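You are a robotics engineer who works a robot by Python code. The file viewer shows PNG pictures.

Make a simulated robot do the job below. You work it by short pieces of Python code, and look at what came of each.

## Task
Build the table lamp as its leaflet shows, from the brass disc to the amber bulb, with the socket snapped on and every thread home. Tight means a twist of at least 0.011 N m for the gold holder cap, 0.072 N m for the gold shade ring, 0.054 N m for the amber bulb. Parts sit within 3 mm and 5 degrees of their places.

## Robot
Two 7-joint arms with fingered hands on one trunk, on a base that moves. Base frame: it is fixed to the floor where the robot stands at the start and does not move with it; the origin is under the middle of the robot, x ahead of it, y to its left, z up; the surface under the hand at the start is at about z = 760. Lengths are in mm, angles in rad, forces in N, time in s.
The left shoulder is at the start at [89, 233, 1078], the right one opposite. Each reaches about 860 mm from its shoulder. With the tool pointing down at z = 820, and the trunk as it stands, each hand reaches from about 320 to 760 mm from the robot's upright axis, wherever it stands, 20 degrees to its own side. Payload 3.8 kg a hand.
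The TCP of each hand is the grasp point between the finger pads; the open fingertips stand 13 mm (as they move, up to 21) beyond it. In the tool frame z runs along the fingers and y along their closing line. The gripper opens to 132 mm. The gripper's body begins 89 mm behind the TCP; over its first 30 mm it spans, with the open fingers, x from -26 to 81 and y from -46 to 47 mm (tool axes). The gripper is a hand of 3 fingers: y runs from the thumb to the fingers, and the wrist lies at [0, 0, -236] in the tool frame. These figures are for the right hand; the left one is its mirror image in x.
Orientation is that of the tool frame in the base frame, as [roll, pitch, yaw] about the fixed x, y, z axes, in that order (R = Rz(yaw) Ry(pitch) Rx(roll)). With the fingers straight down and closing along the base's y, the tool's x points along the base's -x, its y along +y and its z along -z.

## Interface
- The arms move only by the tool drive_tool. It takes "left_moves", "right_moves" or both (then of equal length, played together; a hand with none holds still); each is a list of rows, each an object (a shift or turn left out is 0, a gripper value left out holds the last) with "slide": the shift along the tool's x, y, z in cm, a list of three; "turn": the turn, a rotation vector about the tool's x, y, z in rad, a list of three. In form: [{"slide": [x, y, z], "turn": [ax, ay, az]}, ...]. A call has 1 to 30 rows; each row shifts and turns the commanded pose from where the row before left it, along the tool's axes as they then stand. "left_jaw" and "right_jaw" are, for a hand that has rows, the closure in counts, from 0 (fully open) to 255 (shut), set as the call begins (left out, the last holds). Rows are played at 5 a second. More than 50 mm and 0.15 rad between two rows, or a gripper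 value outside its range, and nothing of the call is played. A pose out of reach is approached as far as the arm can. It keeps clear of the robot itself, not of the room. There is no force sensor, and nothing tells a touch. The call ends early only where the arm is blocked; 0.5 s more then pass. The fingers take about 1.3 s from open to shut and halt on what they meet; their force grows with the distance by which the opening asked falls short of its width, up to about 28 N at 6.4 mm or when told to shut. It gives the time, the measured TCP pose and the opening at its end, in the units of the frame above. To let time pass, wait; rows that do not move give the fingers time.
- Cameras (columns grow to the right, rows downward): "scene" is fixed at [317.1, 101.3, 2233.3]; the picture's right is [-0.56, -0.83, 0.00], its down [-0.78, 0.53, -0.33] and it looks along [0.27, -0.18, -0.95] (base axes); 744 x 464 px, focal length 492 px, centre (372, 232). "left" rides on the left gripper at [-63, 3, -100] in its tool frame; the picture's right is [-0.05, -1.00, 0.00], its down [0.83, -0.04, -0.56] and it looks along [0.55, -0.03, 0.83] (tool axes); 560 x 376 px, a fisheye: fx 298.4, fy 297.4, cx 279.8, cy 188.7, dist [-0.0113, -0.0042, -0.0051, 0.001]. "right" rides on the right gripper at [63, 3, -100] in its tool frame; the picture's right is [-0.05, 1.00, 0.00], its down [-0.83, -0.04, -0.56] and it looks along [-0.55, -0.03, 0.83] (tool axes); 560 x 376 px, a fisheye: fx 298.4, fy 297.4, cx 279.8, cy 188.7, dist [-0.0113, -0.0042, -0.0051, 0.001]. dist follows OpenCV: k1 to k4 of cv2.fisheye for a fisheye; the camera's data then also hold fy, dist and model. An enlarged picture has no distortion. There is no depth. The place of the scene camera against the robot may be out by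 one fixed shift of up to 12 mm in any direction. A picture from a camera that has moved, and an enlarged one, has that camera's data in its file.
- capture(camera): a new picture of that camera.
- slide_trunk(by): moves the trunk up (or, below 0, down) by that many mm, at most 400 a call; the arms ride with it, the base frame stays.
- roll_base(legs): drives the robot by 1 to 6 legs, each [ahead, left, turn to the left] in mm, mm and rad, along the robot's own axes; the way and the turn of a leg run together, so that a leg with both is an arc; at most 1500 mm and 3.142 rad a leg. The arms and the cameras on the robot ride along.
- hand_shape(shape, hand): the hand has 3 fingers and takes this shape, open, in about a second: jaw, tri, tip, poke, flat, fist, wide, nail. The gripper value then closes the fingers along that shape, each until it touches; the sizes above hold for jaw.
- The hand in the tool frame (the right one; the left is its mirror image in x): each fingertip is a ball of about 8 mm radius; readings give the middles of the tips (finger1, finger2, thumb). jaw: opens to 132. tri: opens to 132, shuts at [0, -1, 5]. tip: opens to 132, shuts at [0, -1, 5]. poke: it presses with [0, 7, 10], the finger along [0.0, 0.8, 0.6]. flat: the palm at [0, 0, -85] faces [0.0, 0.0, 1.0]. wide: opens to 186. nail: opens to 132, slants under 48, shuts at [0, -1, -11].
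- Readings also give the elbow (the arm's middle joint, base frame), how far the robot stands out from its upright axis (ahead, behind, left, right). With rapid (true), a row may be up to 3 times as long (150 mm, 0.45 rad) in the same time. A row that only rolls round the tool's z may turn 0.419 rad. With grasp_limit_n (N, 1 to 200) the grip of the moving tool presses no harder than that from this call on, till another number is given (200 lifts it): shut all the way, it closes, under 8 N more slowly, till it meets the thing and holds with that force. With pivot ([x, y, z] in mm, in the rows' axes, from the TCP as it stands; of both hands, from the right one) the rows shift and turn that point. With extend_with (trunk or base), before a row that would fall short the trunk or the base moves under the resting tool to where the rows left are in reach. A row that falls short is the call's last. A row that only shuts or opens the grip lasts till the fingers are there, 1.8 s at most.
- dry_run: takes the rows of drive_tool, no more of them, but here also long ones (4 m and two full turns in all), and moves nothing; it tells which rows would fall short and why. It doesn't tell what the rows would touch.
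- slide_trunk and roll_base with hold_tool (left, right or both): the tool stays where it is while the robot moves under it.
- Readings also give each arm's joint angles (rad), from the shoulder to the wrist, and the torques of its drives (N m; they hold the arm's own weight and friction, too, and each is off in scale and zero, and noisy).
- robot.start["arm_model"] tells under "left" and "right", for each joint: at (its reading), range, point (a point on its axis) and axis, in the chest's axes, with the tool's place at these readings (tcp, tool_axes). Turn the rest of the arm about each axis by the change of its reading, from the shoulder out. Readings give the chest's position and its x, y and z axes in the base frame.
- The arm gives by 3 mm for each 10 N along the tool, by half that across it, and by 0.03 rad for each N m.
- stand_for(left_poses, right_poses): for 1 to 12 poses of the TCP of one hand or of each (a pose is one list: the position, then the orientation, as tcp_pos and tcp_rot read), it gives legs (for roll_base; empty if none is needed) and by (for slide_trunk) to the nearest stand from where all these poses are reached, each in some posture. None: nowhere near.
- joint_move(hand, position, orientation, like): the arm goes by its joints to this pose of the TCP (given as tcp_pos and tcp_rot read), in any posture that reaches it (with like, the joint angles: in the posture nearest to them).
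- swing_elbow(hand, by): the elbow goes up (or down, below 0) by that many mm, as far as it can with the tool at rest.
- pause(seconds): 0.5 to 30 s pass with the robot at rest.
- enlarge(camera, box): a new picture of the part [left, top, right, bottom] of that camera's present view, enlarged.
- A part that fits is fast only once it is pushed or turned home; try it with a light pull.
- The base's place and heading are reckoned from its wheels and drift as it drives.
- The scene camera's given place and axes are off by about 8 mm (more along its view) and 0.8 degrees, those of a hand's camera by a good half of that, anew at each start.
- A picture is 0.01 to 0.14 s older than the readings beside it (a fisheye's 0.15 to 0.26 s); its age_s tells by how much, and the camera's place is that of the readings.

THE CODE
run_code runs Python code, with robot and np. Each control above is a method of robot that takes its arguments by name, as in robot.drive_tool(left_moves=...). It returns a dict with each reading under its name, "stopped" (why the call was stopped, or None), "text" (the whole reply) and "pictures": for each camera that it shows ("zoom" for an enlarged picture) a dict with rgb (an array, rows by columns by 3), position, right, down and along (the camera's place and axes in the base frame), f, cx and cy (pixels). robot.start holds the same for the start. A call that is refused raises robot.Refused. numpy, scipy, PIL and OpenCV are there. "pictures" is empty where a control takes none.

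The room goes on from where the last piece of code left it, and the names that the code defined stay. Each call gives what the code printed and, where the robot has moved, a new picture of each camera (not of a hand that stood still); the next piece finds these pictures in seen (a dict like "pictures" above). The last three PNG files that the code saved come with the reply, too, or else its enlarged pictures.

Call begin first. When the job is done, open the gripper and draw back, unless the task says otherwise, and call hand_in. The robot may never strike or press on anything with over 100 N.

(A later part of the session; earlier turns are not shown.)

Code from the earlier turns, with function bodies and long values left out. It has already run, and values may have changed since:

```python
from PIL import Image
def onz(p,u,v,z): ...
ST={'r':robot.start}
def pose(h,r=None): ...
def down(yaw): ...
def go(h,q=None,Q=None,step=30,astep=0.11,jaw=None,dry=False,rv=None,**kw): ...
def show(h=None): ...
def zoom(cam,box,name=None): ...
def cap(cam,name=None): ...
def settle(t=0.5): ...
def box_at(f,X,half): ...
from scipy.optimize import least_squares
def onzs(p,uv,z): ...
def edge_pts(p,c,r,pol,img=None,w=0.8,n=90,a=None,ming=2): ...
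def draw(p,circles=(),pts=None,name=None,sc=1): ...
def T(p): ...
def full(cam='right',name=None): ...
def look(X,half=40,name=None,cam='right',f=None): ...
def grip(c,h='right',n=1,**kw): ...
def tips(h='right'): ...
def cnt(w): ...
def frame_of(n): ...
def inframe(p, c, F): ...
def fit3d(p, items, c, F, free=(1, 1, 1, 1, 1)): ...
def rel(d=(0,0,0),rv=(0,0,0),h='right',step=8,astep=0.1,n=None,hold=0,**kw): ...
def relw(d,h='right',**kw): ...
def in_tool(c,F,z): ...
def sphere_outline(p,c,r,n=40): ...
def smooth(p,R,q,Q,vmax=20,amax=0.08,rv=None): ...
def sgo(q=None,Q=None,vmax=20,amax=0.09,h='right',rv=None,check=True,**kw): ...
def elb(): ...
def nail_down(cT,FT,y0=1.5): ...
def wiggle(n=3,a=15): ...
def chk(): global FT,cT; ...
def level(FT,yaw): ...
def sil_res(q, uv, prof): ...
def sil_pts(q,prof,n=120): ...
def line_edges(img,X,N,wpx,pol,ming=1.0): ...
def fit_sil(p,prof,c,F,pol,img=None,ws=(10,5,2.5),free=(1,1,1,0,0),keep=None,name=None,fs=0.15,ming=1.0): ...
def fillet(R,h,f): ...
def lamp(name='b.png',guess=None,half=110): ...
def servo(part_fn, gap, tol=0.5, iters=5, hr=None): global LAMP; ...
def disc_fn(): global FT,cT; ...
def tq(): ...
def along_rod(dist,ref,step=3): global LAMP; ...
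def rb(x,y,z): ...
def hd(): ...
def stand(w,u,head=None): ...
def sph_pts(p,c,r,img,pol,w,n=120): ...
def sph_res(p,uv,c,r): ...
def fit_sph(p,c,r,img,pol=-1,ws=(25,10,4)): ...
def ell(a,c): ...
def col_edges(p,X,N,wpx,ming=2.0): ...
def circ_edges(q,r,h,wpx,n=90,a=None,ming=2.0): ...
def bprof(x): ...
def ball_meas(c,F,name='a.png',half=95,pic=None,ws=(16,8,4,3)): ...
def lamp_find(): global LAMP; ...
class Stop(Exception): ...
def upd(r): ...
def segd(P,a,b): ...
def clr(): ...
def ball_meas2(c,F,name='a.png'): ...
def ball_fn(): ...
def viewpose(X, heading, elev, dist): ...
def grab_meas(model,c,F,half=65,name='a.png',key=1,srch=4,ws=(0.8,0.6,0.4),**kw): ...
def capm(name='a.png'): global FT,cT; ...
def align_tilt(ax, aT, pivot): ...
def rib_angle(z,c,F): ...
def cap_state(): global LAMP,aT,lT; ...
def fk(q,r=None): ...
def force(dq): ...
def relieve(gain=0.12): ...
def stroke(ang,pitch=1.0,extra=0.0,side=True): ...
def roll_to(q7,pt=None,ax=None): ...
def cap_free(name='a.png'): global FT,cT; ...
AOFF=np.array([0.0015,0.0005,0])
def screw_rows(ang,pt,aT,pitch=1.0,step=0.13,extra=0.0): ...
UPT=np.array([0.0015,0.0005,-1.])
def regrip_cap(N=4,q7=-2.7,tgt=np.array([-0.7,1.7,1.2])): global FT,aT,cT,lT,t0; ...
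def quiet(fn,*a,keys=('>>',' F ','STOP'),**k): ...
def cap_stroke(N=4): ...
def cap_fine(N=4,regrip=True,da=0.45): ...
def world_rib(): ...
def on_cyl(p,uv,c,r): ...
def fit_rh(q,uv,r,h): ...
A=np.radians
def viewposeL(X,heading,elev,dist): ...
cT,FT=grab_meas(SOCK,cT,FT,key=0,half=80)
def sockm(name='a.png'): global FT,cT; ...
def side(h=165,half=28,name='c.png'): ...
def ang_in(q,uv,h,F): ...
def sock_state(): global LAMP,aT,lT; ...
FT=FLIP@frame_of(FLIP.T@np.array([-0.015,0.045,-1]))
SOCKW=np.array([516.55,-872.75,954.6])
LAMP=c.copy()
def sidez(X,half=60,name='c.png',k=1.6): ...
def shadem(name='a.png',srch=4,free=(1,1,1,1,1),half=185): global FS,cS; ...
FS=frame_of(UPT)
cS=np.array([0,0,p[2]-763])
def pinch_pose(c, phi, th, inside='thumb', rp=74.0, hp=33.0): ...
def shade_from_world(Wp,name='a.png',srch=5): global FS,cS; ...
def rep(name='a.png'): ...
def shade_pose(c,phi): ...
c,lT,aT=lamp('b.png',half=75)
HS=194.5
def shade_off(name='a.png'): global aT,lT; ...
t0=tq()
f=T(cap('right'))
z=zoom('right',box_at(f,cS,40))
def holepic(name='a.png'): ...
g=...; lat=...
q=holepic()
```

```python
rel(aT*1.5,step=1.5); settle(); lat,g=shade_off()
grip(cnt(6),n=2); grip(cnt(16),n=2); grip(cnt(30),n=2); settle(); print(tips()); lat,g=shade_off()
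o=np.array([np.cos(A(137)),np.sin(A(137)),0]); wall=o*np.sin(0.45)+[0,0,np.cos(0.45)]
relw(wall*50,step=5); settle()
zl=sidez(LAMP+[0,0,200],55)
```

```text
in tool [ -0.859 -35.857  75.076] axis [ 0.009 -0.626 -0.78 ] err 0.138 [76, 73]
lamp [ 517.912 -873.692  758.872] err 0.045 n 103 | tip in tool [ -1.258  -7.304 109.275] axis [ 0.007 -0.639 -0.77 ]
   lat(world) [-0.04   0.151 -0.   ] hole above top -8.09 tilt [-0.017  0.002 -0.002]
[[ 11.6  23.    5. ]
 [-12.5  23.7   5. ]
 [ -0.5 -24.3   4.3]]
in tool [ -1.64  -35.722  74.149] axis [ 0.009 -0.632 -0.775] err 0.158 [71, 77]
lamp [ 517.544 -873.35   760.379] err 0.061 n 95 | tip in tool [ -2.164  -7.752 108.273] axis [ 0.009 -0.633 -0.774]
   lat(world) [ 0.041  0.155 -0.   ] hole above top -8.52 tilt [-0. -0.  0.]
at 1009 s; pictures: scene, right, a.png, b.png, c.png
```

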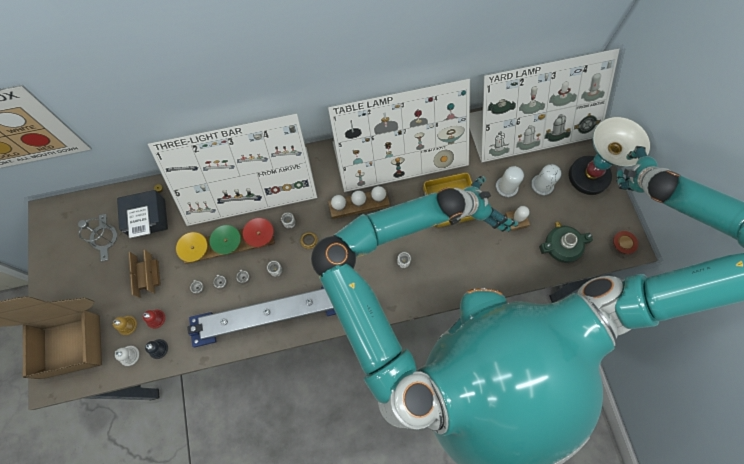

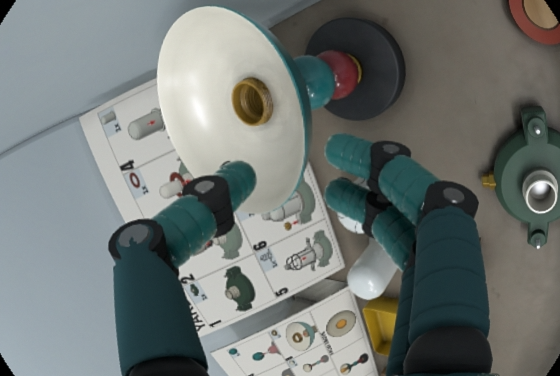

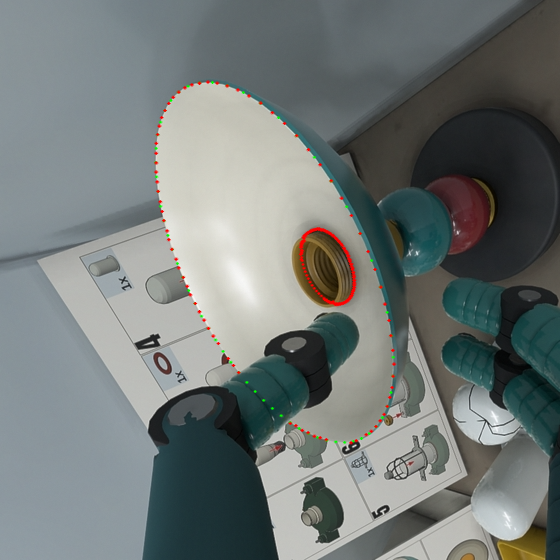

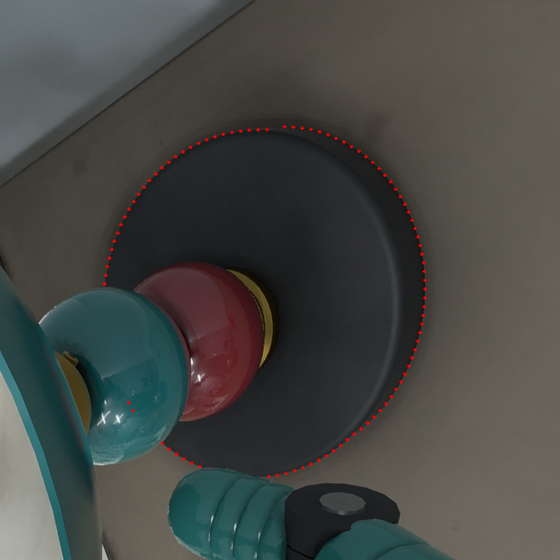

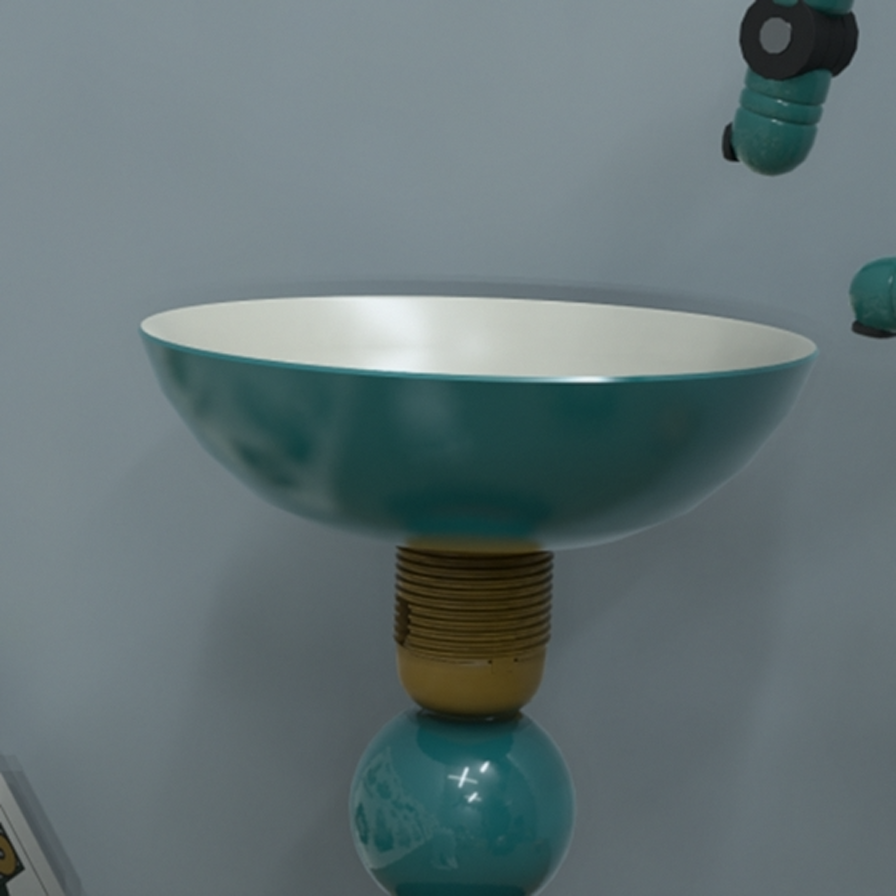

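```python
sgo(rb(270,400,1120),down(hd()),h='left'); settle()
relw([0,0,25],step=8)
sgo([516.5,-873,1050],down(0.6),vmax=12); settle(); show()
grip(0,n=1)
LM=[(16.85,0,1,None),(79.0,34.3,-1,None)]
def lamp2(name='b.png',srch=4,guess=None,half=150):
    # socket top and axis in the tool frame, from the shade's rim and the socket's mouth
    global SOCKW
    p,R=pose('right'); g=SOCKW if guess is None else guess
    c,F=grab_meas(LM,R.T@(g-p),frame_of(R.T@np.array([0,0,1.])),half=half,name=name,key=1,srch=srch,ws=(1.5,0.9,0.6))
    SOCKW=p+R@c; print('  socket',SOCKW,'axis',R@F[:,2]); return c,F
c,F=lamp2()
c2,F2=grab_meas(LM[:1],c,F,half=45,name='c.png',key=0,srch=2,free=(1,1,1,0,0))
```

```text
left p [ 521.4  172.7 1120.9] yaw -0.135 z [-0.     0.005 -1.   ] w 131.8 elb [289.1, 344.5, 1290.9] q [1.73, 2.114, -1.098, 2.225, -1.033, 1.754, -0.979]
right p [ 514.7 -872.1 1050.1] yaw 0.599 z [-0.  0. -1.] w 30.9 elb [250.8, -745.0, 1238.2] q [1.072, 1.717, -0.731, 1.161, -1.433, 1.731, 0.627]
base [201.4, -186.7, -0.14] chest [202.1, -187.5, 1168.2] [0.9689, -0.1355, -0.207] out [457.0, 280.0, 617.0, 698.0] trunk [-463.0, 19.0] t 1023.6
in tool [-2.324 -3.044 95.405] axis [ 0.009 -0.018 -1.   ] err 0.128 [84, 78]
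  socket [ 518.203 -873.258  954.694] axis [ 0.003 -0.021  1.   ]
in tool [-2.508 -2.622 96.078] axis [ 0.009 -0.018 -1.   ] err 0.054 [90]
at 1025 s; pictures: scene, right, left, b.png, c.png
```

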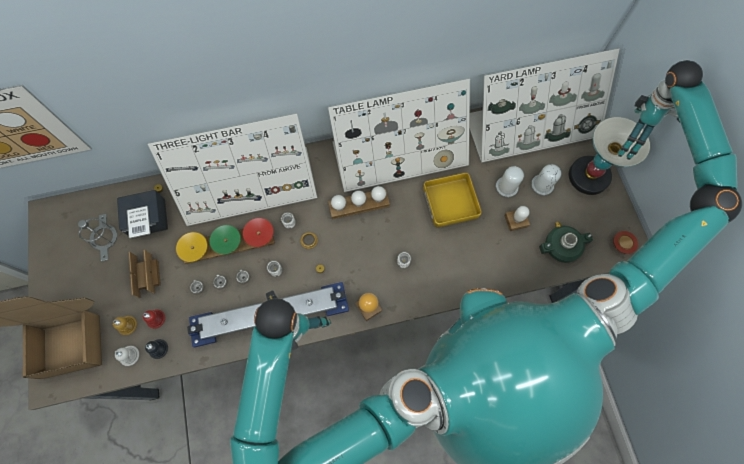

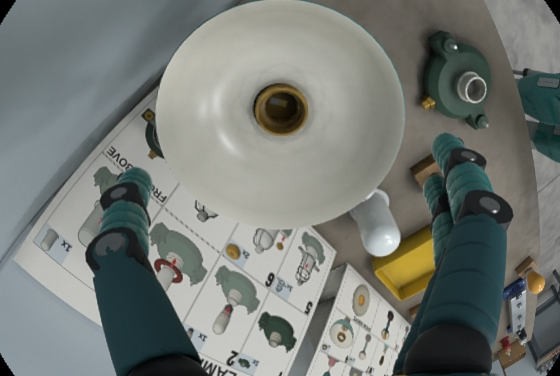

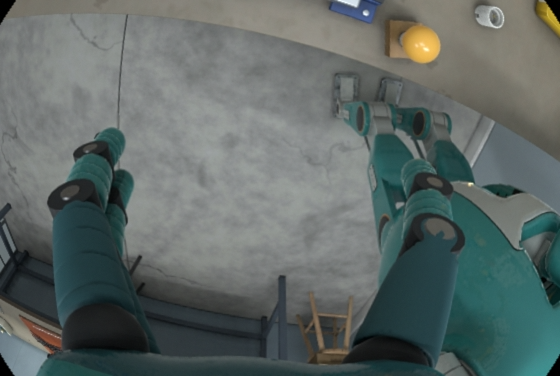

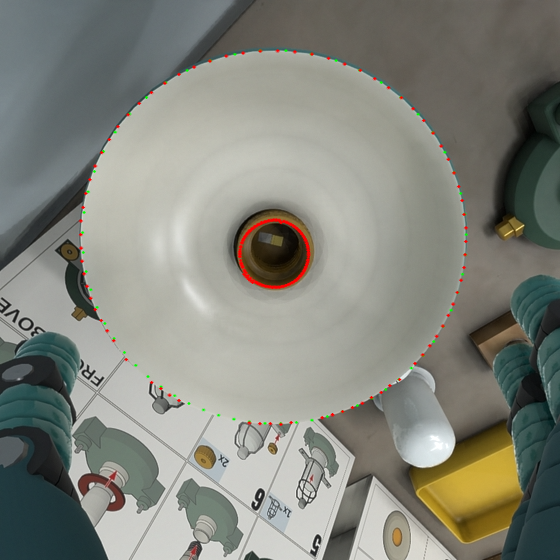

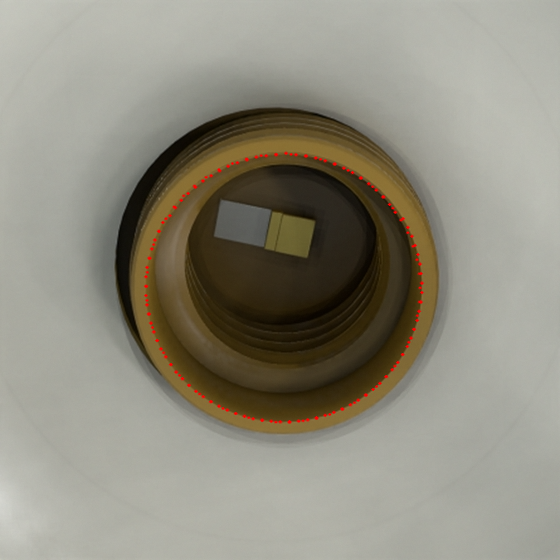

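```python
sgo(rb(430,-250,1050),down(hd()),vmax=25); settle(); show()
stand(254,290)
settle()
RINGW=np.array([826,-5,765.])
print(go('right',[RINGW[0],RINGW[1],930],down(0.3),dry=True))
```

```text
left p [ 521.3  172.7 1120.9] yaw -0.135 z [-0.     0.005 -1.   ] w 131.8 elb [286.4, 343.1, 1287.6] q [1.733, 2.115, -1.094, 2.225, -1.031, 1.756, -0.979]
right p [ 594.2 -496.  1048.6] yaw -0.139 z [-0.002 -0.003 -1.   ] w 131.4 elb [388.2, -697.8, 1217.2] q [1.515, 1.286, -0.915, 1.925, -1.384, 1.789, 2.587]
base [201.4, -186.7, -0.14] chest [201.8, -186.9, 1168.8] [0.9682, -0.1354, -0.2104] out [481.0, 280.0, 617.0, 549.0] trunk [-463.0, 19.0] t 1030.7
base [337.2, 180.0, -0.134] [249.988 288.995] [481.0, 280.0, 616.0, 549.0]
every row is in reach
right fingertips at the last pose, as now bent (base frame): [[792.0, 61.0, 925.0], [815.0, 68.0, 925.0], [847.0, -78.0, 927.0]]
at 1035 s; pictures: scene, right, left
```

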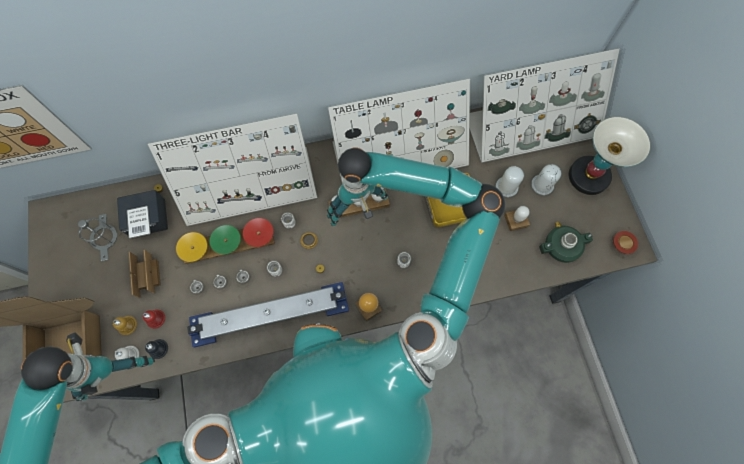

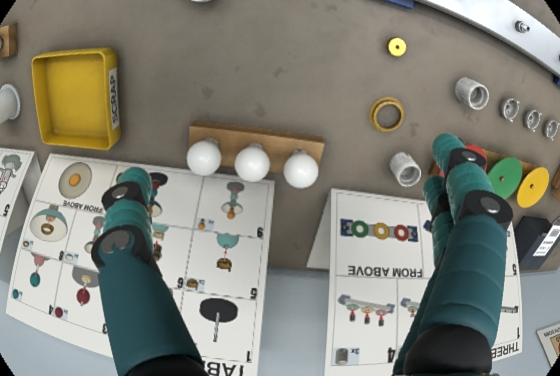

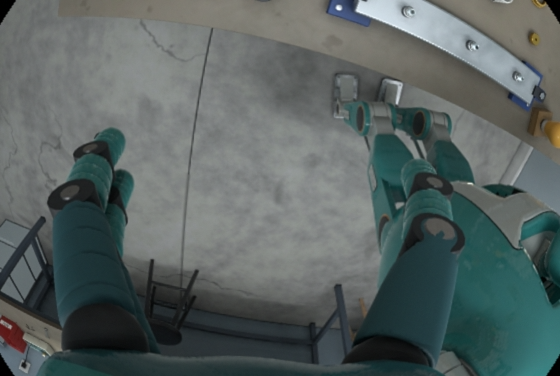

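```python
z=zoom('right',[0,140,150,290]); Image.fromarray(z['rgb'][::-1,::-1]).resize((900,900),Image.BICUBIC).save('a.png')
f=full(); RINGW=onz(f,386,113,765); print(RINGW)
sgo([RINGW[0],RINGW[1],880],down(0.3),vmax=20); settle()
z1=look(RINGW,45,'b.png')
show()
```

```text
[817.75    7.267 765.   ]
left p [ 655.5  542.1 1121.3] yaw -0.132 z [-0.001  0.006 -1.   ] w 131.8 elb [424.0, 713.6, 1288.7] q [1.733, 2.115, -1.094, 2.225, -1.031, 1.756, -0.979]
right p [818.2   6.7 880.9] yaw 0.295 z [-0.    -0.003 -1.   ] w 131.4 elb [625.6, -221.0, 1122.6] q [1.44, 0.759, -1.145, 1.58, -1.74, 1.576, 2.238]
base [337.4, 180.3, -0.134] chest [336.8, 180.6, 1167.1] [0.9687, -0.1316, -0.2105] out [548.0, 280.0, 617.0, 426.0] trunk [-463.0, 19.0] t 1039.6
at 1040 s; pictures: scene, right, a.png, b.png
```

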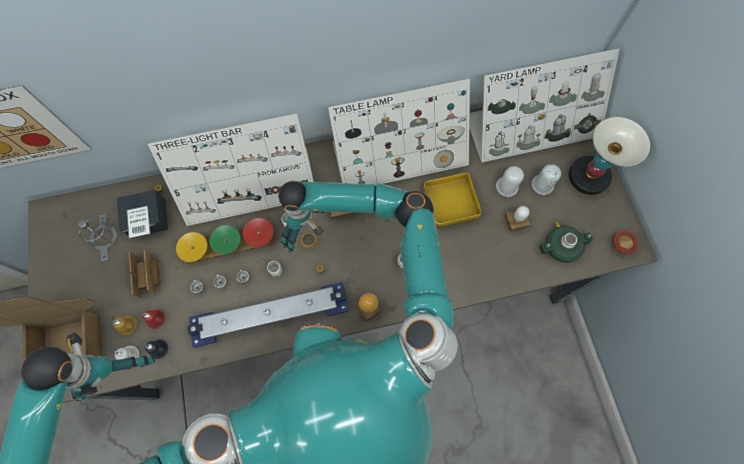

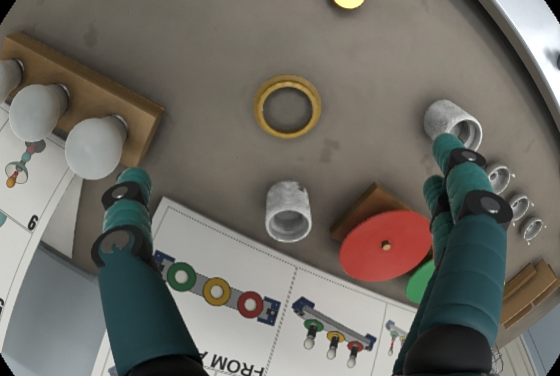

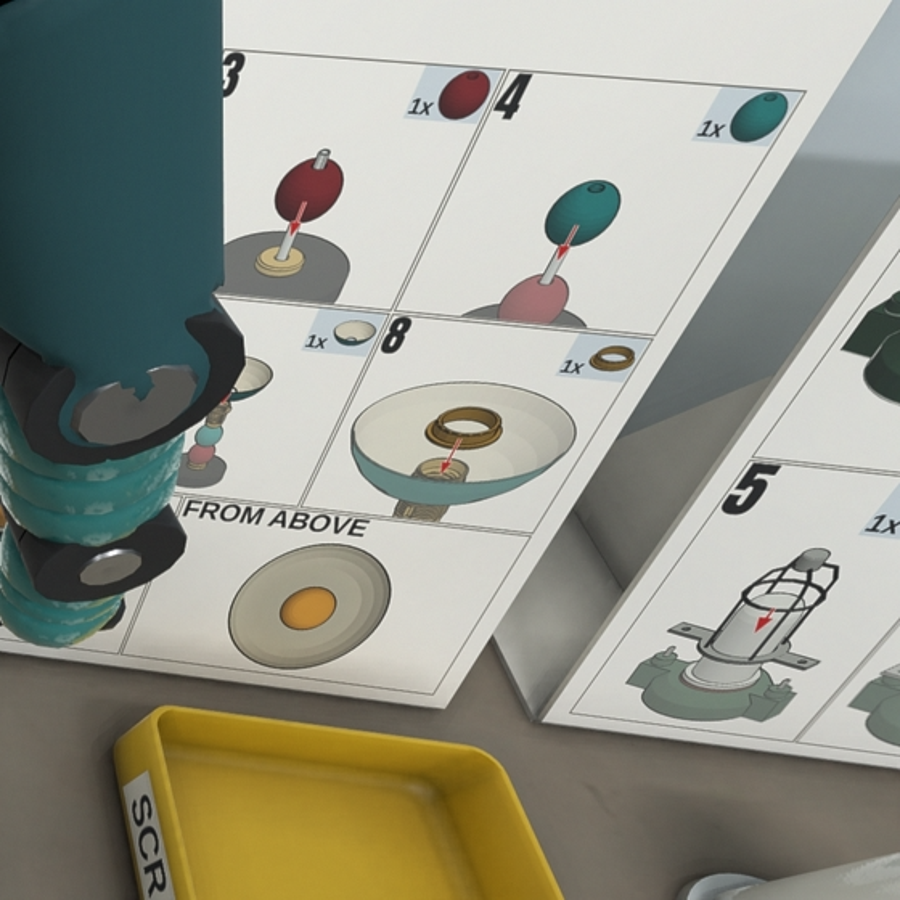

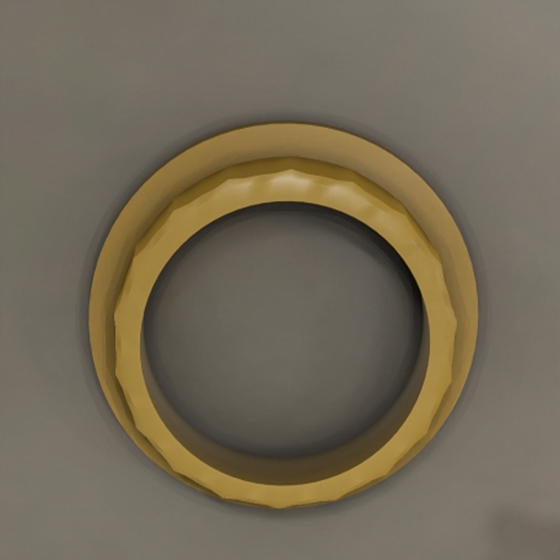

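```python
P,Q=viewpose(RINGW,0.0,0.62,215); print(P)
t=go('right',P,Q,dry=True); print(t)
grip(cnt(70),n=1)
sgo(P,Q,vmax=15); settle()
z2=look(RINGW,48,'a.png'); print(tips())
```

```text
[744.741  13.824 813.659]
every row is in reach
right fingertips at the last pose, as now bent (base frame): [[734.0, 87.0, 804.0], [756.0, 87.0, 813.0], [745.0, -62.0, 809.0]]
[[ 11.9  42.6   4.9]
 [-12.1  42.4   5.1]
 [  0.6 -44.5   4.8]]
at 1045 s; pictures: scene, right, a.png
```

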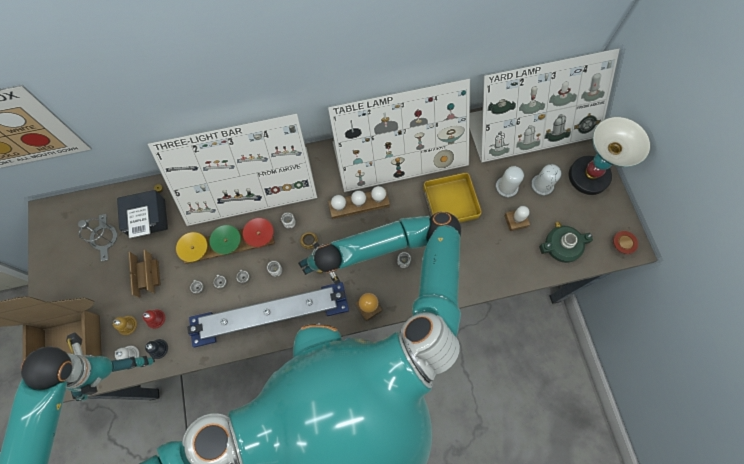

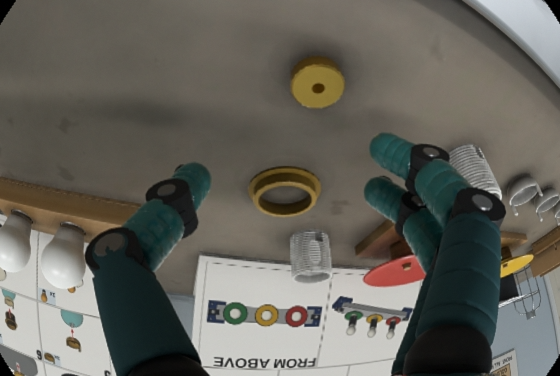

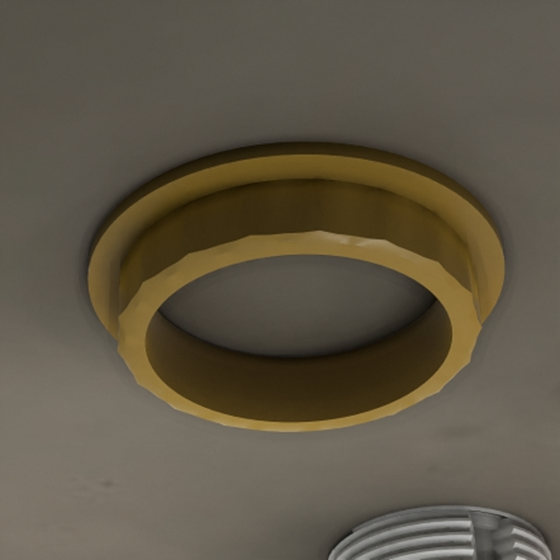

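```python
top1=np.array([(140,345),(285,201),(429,340),(287,485)],float); top2=np.array([(145,345),(305,254),(452,335),(298,423)],float)
def f_(x):
    return np.concatenate([np.linalg.norm(onzs(z,uv,x[2])[:,:2]-x[:2],axis=1)-x[3] for z,uv in ((z1,top1),(z2,top2))])
s=least_squares(f_,[818,7,772,19.5]); x=s.x; print(x,s.fun)
for it in range(2):
    top1=edge_pts(z1,x[:3],x[3],1,w=1.2); top2=edge_pts(z2,x[:3],x[3],1,w=1.2)
    s=least_squares(f_,x,loss='cauchy',f_scale=0.2); x=s.x; print(x,np.median(abs(s.fun)))
for z,tp,nm,bot,fl,flb,col in ((z1,top1,'a.png',[(285,457),(200,425),(370,428)],[(89,310),(283,124),(478,310)],[(283,122)],[(116,340),(453,345),(283,506)]),(z2,top2,'b.png',[(300,357),(200,340),(400,330)],[(88,280),(295,154),(505,270),(150,200),(440,192)],[(295,142),(200,161),(400,161)],[(119,345),(478,335),(300,431),(300,233)])):
    c,F,e=fit3d(z,[(tp,x[3],0)],x[:3].copy(),np.eye(3),(1,1,1,0,0)); q=inframe(z,c,F); print('centre',c,e)
    bot=np.array(bot,float); s=least_squares(lambda h: np.linalg.norm(onzs(q,bot,h[0])[:,:2],axis=1)-x[3],[-12]); print(' height',s.x,s.fun)
    print(' flange',fit_rh(q,np.array(fl,float),27,-10)); print(' collar',np.linalg.norm(onzs(q,np.array(col,float),0)[:,:2],axis=1))
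```

```text
[822.235   9.357 772.116  19.358] [-0.044 -0.006 -0.065 -0.011 -0.038  0.098 -0.022  0.088]
[822.309   9.411 772.024  19.364] 0.025944013760083706
[822.309   9.411 772.026  19.363] 0.025140959430421717
centre [822.23    9.399 772.264] 0.007261180089470187
 height [-10.696] [ 0.15  -0.586  0.36 ]
 flange (array([26.822, -8.878]), np.float64(0.0358368445916426), 3)
 collar [22.554 22.442 22.443]
centre [822.512   9.398 771.895] 0.02767053734489444
 height [-10.454] [-0.041  0.113 -0.06 ]
 flange (array([26.868, -9.023]), np.float64(0.008442317867938698), 5)
 collar [22.661 22.598 21.718 23.549]
at 1045 s; pictures: none, as the robot has not moved
```

```python
RINGW=np.array([822.3,9.4,772.0])
relw([0,0,40],step=10)
sgo(RINGW+[0,0,50],down(0.3),vmax=15); grip(cnt(62),n=1); settle()
RG=[(19.36,0,1,None),(26.85,-8.9,0,A(np.arange(-100,101,2.5)))]
def ringm(name='a.png',srch=3,free=(1,1,1,1,1),half=80,model=None):
    global cT,FT
    cT,FT=grab_meas(model or RG,cT,FT,half=half,name=name,key=0,srch=srch,free=free); return cT-10.7*FT[:,2],FT[:,2]
p,R=pose('right'); cT=R.T@(RINGW-p); FT=frame_of(UPT); print(FT)
ringm(srch=5)
rel(cT-[-0.5,1.5,15],step=6); settle(); cT=np.array([-0.5,1.5,15]); ringm('b.png'); print(tips())
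```

```text
[[-0.8   -0.6    0.001]
 [-0.6    0.8    0.   ]
 [-0.001 -0.    -1.   ]]
in tool [-3.446  0.136 50.111] axis [ 0.003 -0.001 -1.   ] err 0.033 [90, 76]
in tool [ 1.885  2.336 14.991] axis [-0.002 -0.002 -1.   ] err 0.019 [90, 46]
[[ 12.5  39.    4.8]
 [-12.1  38.8   4.8]
 [ -0.5 -39.8   4. ]]
at 1052 s; pictures: scene, right, a.png, b.png
```

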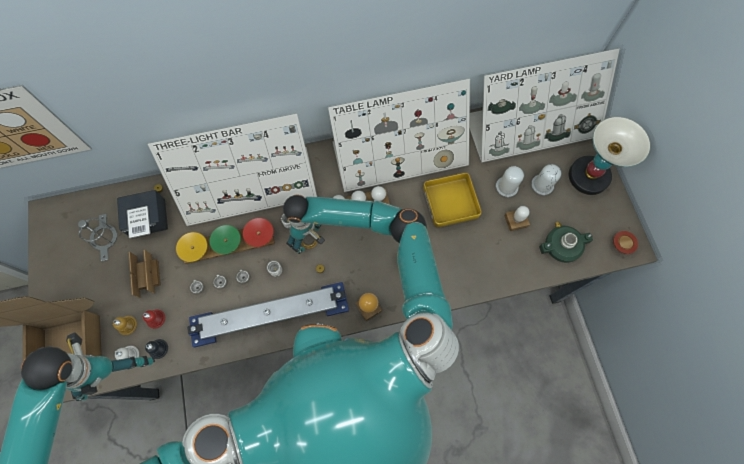

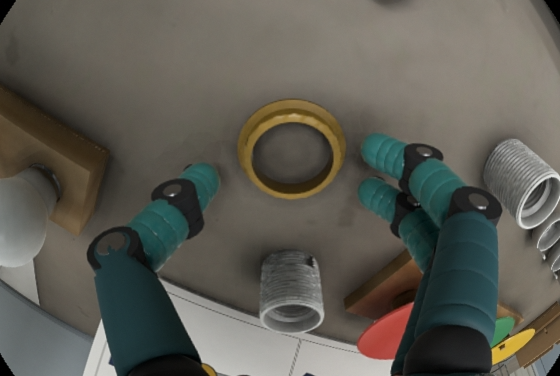

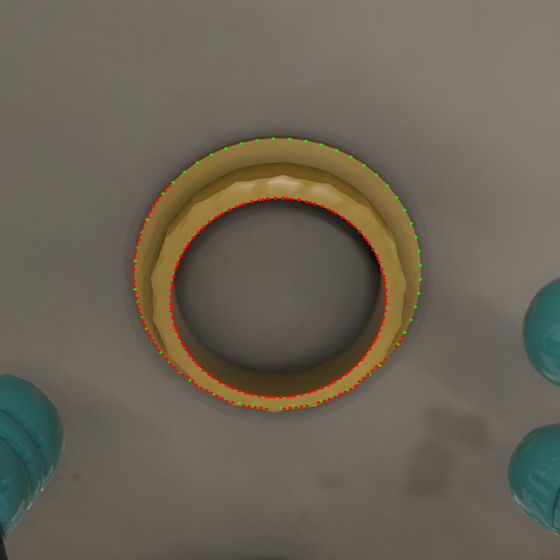

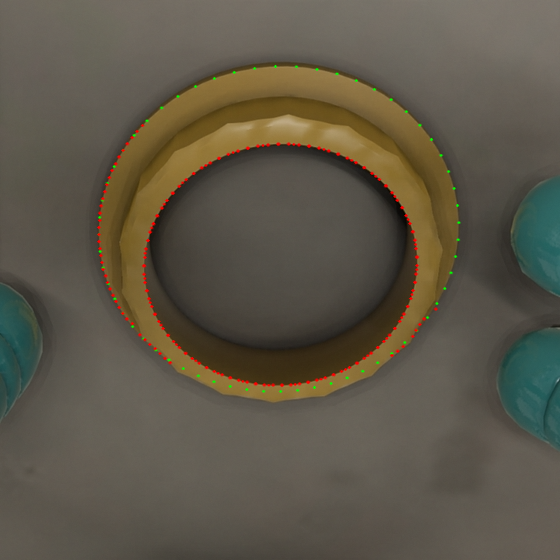

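```python
def fr(a):
    a=np.array(a,float); a/=np.linalg.norm(a); x=np.array([1.,0,0])-a*a[0]; x/=np.linalg.norm(x); return np.stack([x,np.cross(a,x),a],1)
FT=fr(FT[:,2]); RG=[(19.36,0,1,None),(26.85,-8.9,0,A(np.arange(-65,66,2.)))]
ringm(); t0=tq()
rel(cT-[-0.5,1.5,7],step=3); settle(); cT=np.array([-0.5,1.5,7]); ringm()
rel(cT-[-0.5,1.5,3.8],step=2); settle(); cT=np.array([-0.5,1.5,3.8]); ringm(); print(force(tq()-t0))
grip(cnt(50),n=2,grasp_limit_n=15); grip(255,n=3,grasp_limit_n=15); settle(); print(tips(),ST['r']['right_grip_width']); ringm()
relw([0,0,10],step=3); settle(); ringm('b.png'); print(tips())
```

```text
in tool [ 1.857  2.319 15.149] axis [-0.002  0.001 -1.   ] err 0.012 [90, 66]
in tool [-0.301  0.427  7.388] axis [-0.003 -0.    -1.   ] err 0.013 [90, 66]
in tool [-0.93   2.252  3.64 ] axis [-0.003 -0.    -1.   ] err 0.012 [90, 66]
(array([-0.18 ,  0.084,  0.22 ]), np.float64(-0.01999999999999999))
[[ 11.5  25.8   4.7]
 [-11.8  27.2   5.8]
 [  0.1 -29.4   4.1]] 39.0
in tool [-0.903  1.032  3.53 ] axis [ 0.     0.014 -1.   ] err 0.015 [88, 62]
in tool [-0.88   1.045  3.471] axis [ 0.002  0.015 -1.   ] err 0.017 [87, 62]
[[ 11.5  25.8   4.7]
 [-11.8  27.2   5.8]
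 [  0.1 -29.4   4.1]]
at 1059 s; pictures: scene, right, a.png, b.png
```

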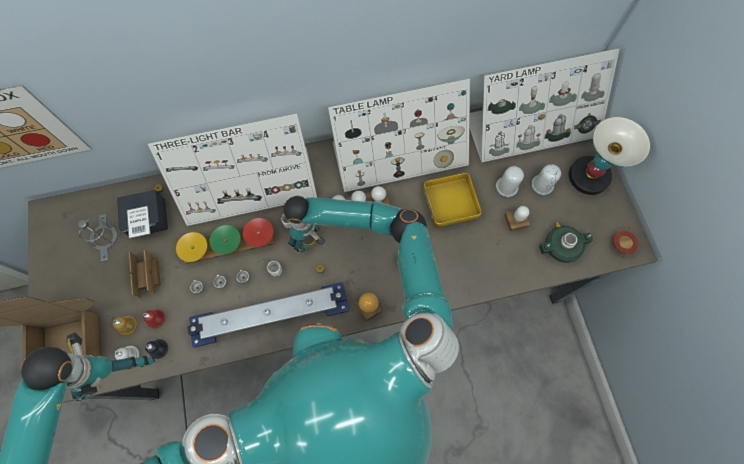

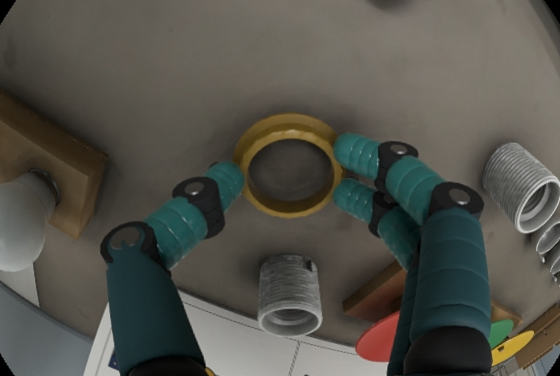

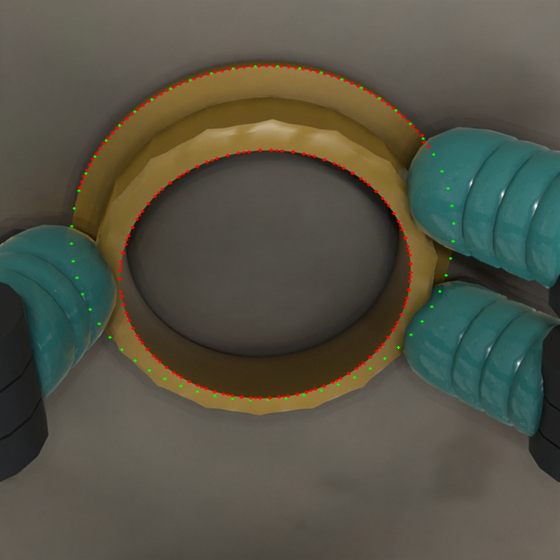

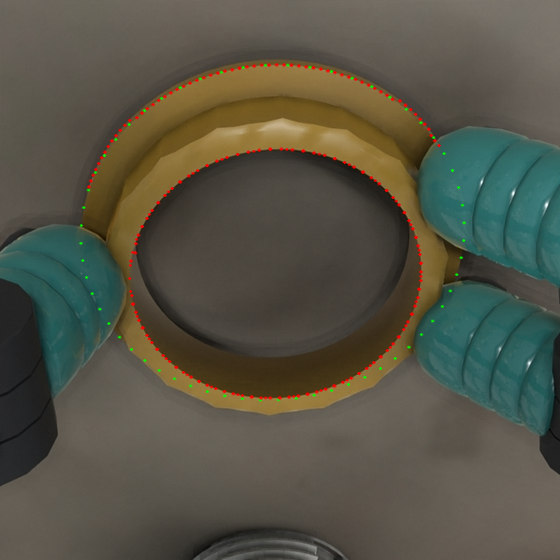

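```python
settle(10); ringm(); wiggle(4,10); ringm(); settle(20); ringm(); wiggle(3,10); settle(10); ringm(); print(tips())
```

```text
in tool [-0.89   0.937  3.587] axis [ 0.002  0.01  -1.   ] err 0.021 [88, 62]
in tool [-0.891  0.98   3.532] axis [ 0.003  0.011 -1.   ] err 0.021 [88, 62]
in tool [-0.937  0.788  3.459] axis [-0.001  0.011 -1.   ] err 0.018 [88, 62]
in tool [-1.006  0.785  3.522] axis [ 0.003  0.011 -1.   ] err 0.020 [88, 62]
[[ 11.5  25.8   4.7]
 [-11.8  27.2   5.8]
 [  0.1 -29.4   4.1]]
at 1107 s; pictures: scene, right, a.png
```

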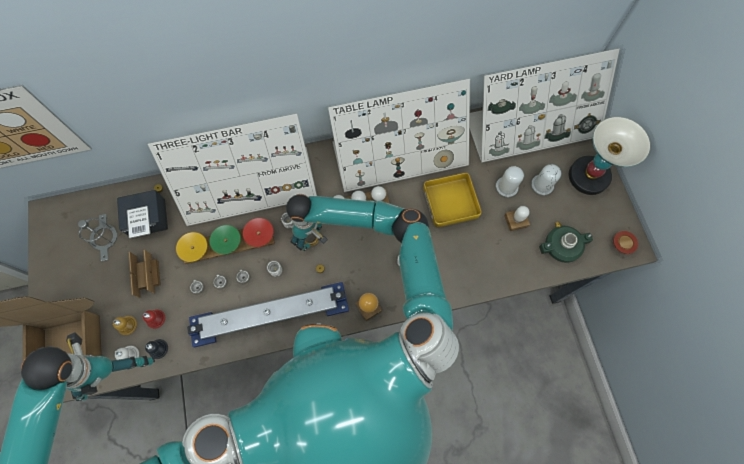

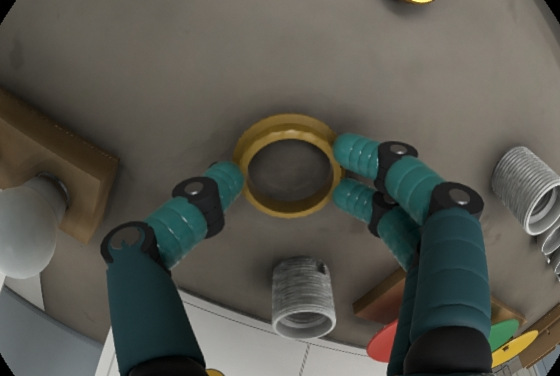

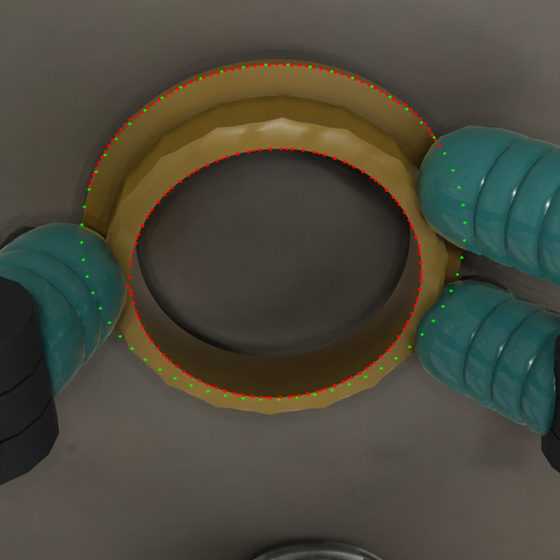

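```python
relw([0,0,60],step=8); p,R=pose('right'); sgo([p[0]-20,p[1]-10,950],R,vmax=14)
sgo(rb(420,-250,960),down(0.9),vmax=15,amax=0.07); settle(); ringm()
stand(256,-108); settle(); ringm()
p,R=pose('right'); sgo([p[0],p[1]-30,1050],R,vmax=14); settle()
f=full(name='b.png'); show()
```

```text
in tool [-0.395  0.205  4.131] axis [ 0.077 -0.002 -0.997] err 0.061 [65, 64]
base [202.8, -194.4, -0.128] [ 259.002 -108.57 ] [484.0, 280.0, 617.0, 559.0]
in tool [-0.357  0.7    4.14 ] axis [ 0.063 -0.008 -0.998] err 0.032 [48, 64]
left p [ 516.6  169.6 1122.2] yaw -0.128 z [-0.001  0.005 -1.   ] w 131.8 elb [282.1, 341.6, 1289.3] q [1.733, 2.115, -1.094, 2.225, -1.031, 1.756, -0.979]
right p [ 585.9 -524.7 1050.8] yaw 0.904 z [-0.     0.005 -1.   ] w 38.3 elb [367.4, -718.0, 1210.6] q [1.435, 1.361, -0.834, 1.941, -1.375, 1.799, 1.487]
base [202.7, -194.6, -0.128] chest [202.2, -192.7, 1167.8] [0.9695, -0.1263, -0.21] out [487.0, 280.0, 617.0, 567.0] trunk [-463.0, 19.0] t 1123.0
at 1123 s; pictures: scene, right, left, a.png, b.png
```

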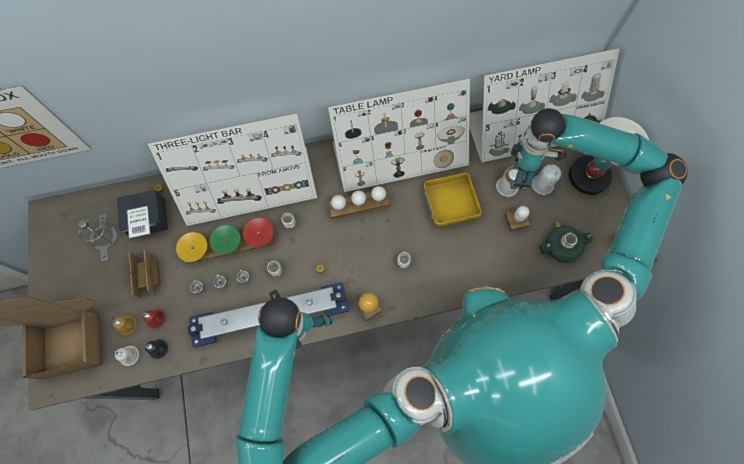

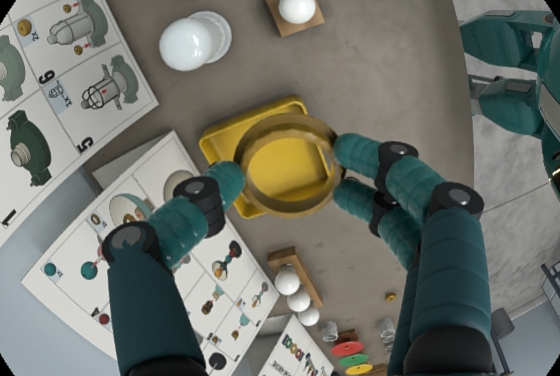

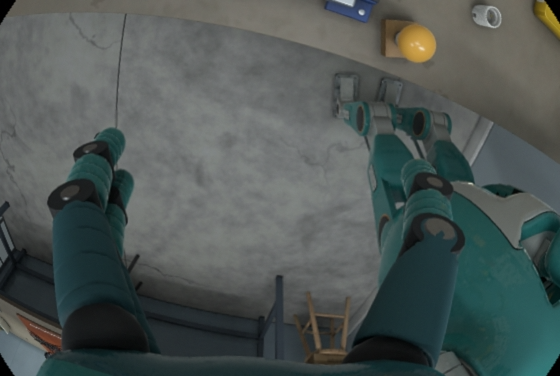

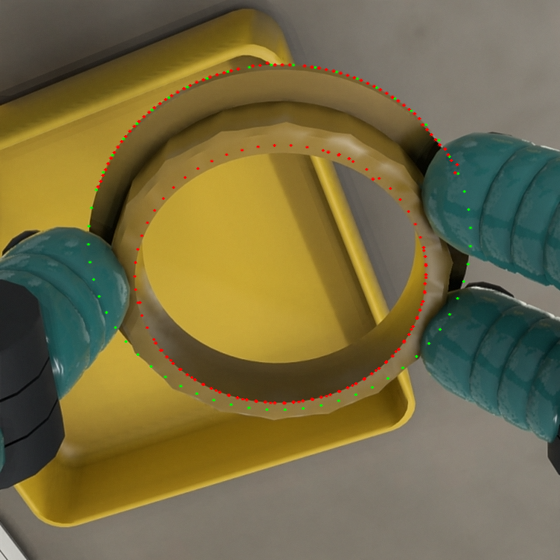

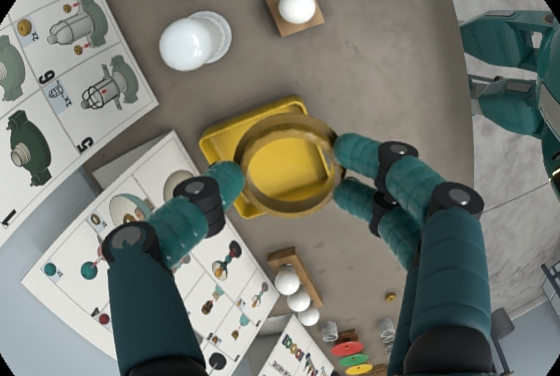

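```python
RG=[(19.36,0,0,None),(26.85,-8.9,0,A(np.arange(-65,66,2.)))]
cT=np.array([-1.0,0.8,3.5]); FT=fr([0.003,0.011,-1])
sgo([530,-855,1075],down(0.9),vmax=14); settle()
ringm(srch=1)
f=full(); z=look(SOCKW,150,'b.png',f=f)
c,F=lamp2('c.png',srch=22)
```

```text
in tool [-1.104  1.331  3.996] axis [ 0.029  0.006 -1.   ] err 0.020 [89, 63]
in tool [ 17.833   0.437 116.738] axis [-0.032 -0.066 -0.997] err 0.136 [90, 64]
  socket [ 518.098 -868.123  957.315] axis [ 0.07  -0.01   0.998]
at 1131 s; pictures: scene, right, a.png, b.png, c.png
```

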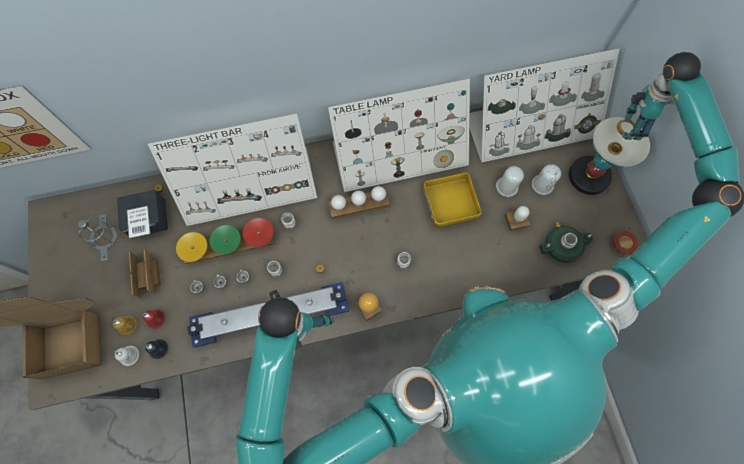

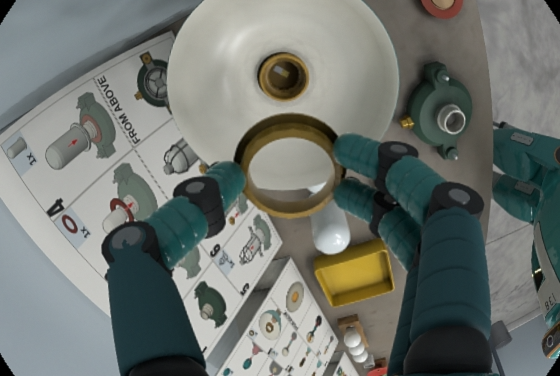

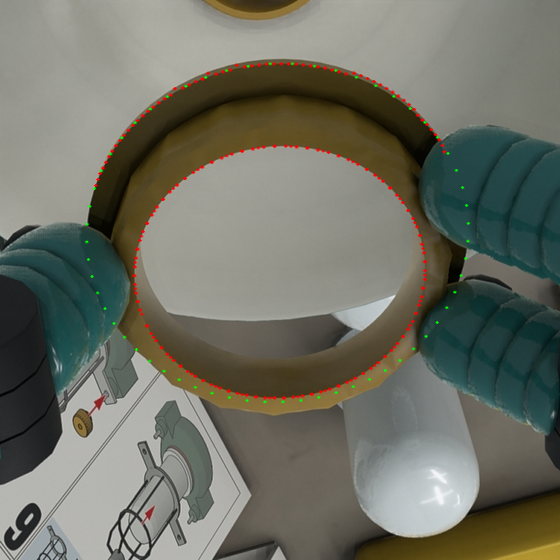

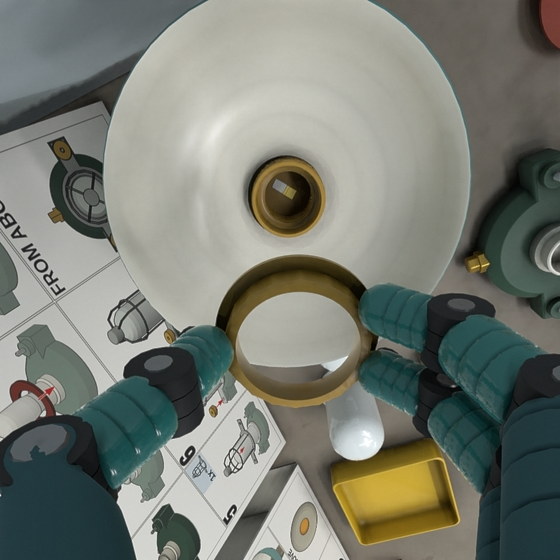

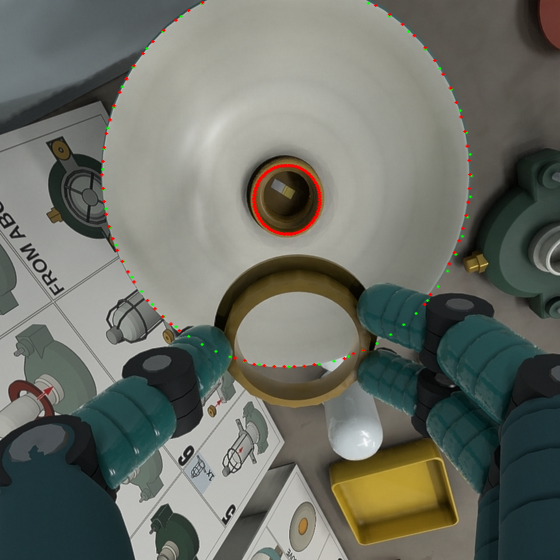

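```python
def up_t(): 
    a=pose('right')[1].T@np.array([0,0,1.])+AOFF; return a/np.linalg.norm(a)
def sock_fit(g=None,name='c.png',srch=3,ang=None,free=(1,1,1,0,0),half=45):
    p,R=pose('right'); g=R.T@(SOCKW-p) if g is None else g
    c,F=grab_meas([(16.85,0,1,ang)],g,fr(up_t()),half=half,name=name,key=0,srch=srch,free=free); return c
def rim_fit(g,name='b.png',srch=3,free=(1,1,1,0,0)):
    c,F=grab_meas([(79.0,0,-1,None)],g+up_t()*34.3,fr(up_t()),half=187,name=name,key=0,srch=srch,ws=(1.5,0.9,0.6),free=free); return c,F[:,2]
SOCKW[2]=954.6
cs=sock_fit(srch=6); cr,ar=rim_fit(cs); p,R=pose('right'); print('socket',p+R@cs,'rim',p+R@cr); SOCKW=p+R@cs
rim_fit(cs,free=(1,1,1,1,1)); print(up_t())
sgo([SOCKW[0],SOCKW[1],1030],R,vmax=10); settle()
roll_to(-2.7,np.array([-1.0,0.8,0]),up_t()); show()
ringm(srch=1)
```

```text
in tool [ 17.542   0.58  118.373] axis [ 0.004 -0.004 -1.   ] err 0.019 [90]
in tool [17.667 -0.626 83.633] axis [ 0.004 -0.004 -1.   ] err 0.078 [74]
socket [ 518.169 -867.814  955.678] rim [ 518.977 -868.48   990.424]
in tool [17.616 -0.768 83.589] axis [ 0.002 -0.009 -1.   ] err 0.085 [74]
[ 0.004 -0.004 -1.   ]
left p [ 516.6  169.6 1122.2] yaw -0.128 z [-0.001  0.005 -1.   ] w 131.8 elb [282.3, 337.6, 1285.6] q [1.747, 2.128, -1.079, 2.225, -1.021, 1.768, -0.981]
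right p [ 518.4 -868.5 1030.2] yaw -2.322 z [-0.001  0.013 -1.   ] w 38.3 elb [249.9, -751.8, 1234.7] q [1.04, 1.763, -0.77, 1.22, -1.361, 1.665, -2.71]
base [202.7, -194.6, -0.128] chest [204.1, -192.6, 1164.3] [0.966, -0.1259, -0.226] out [465.0, 280.0, 616.0, 684.0] trunk [-463.0, 19.0] t 1139.2
in tool [-1.139  1.336  4.149] axis [ 0.03   0.009 -1.   ] err 0.028 [84, 59]
at 1139 s; pictures: scene, right, c.png, b.png, a.png
```

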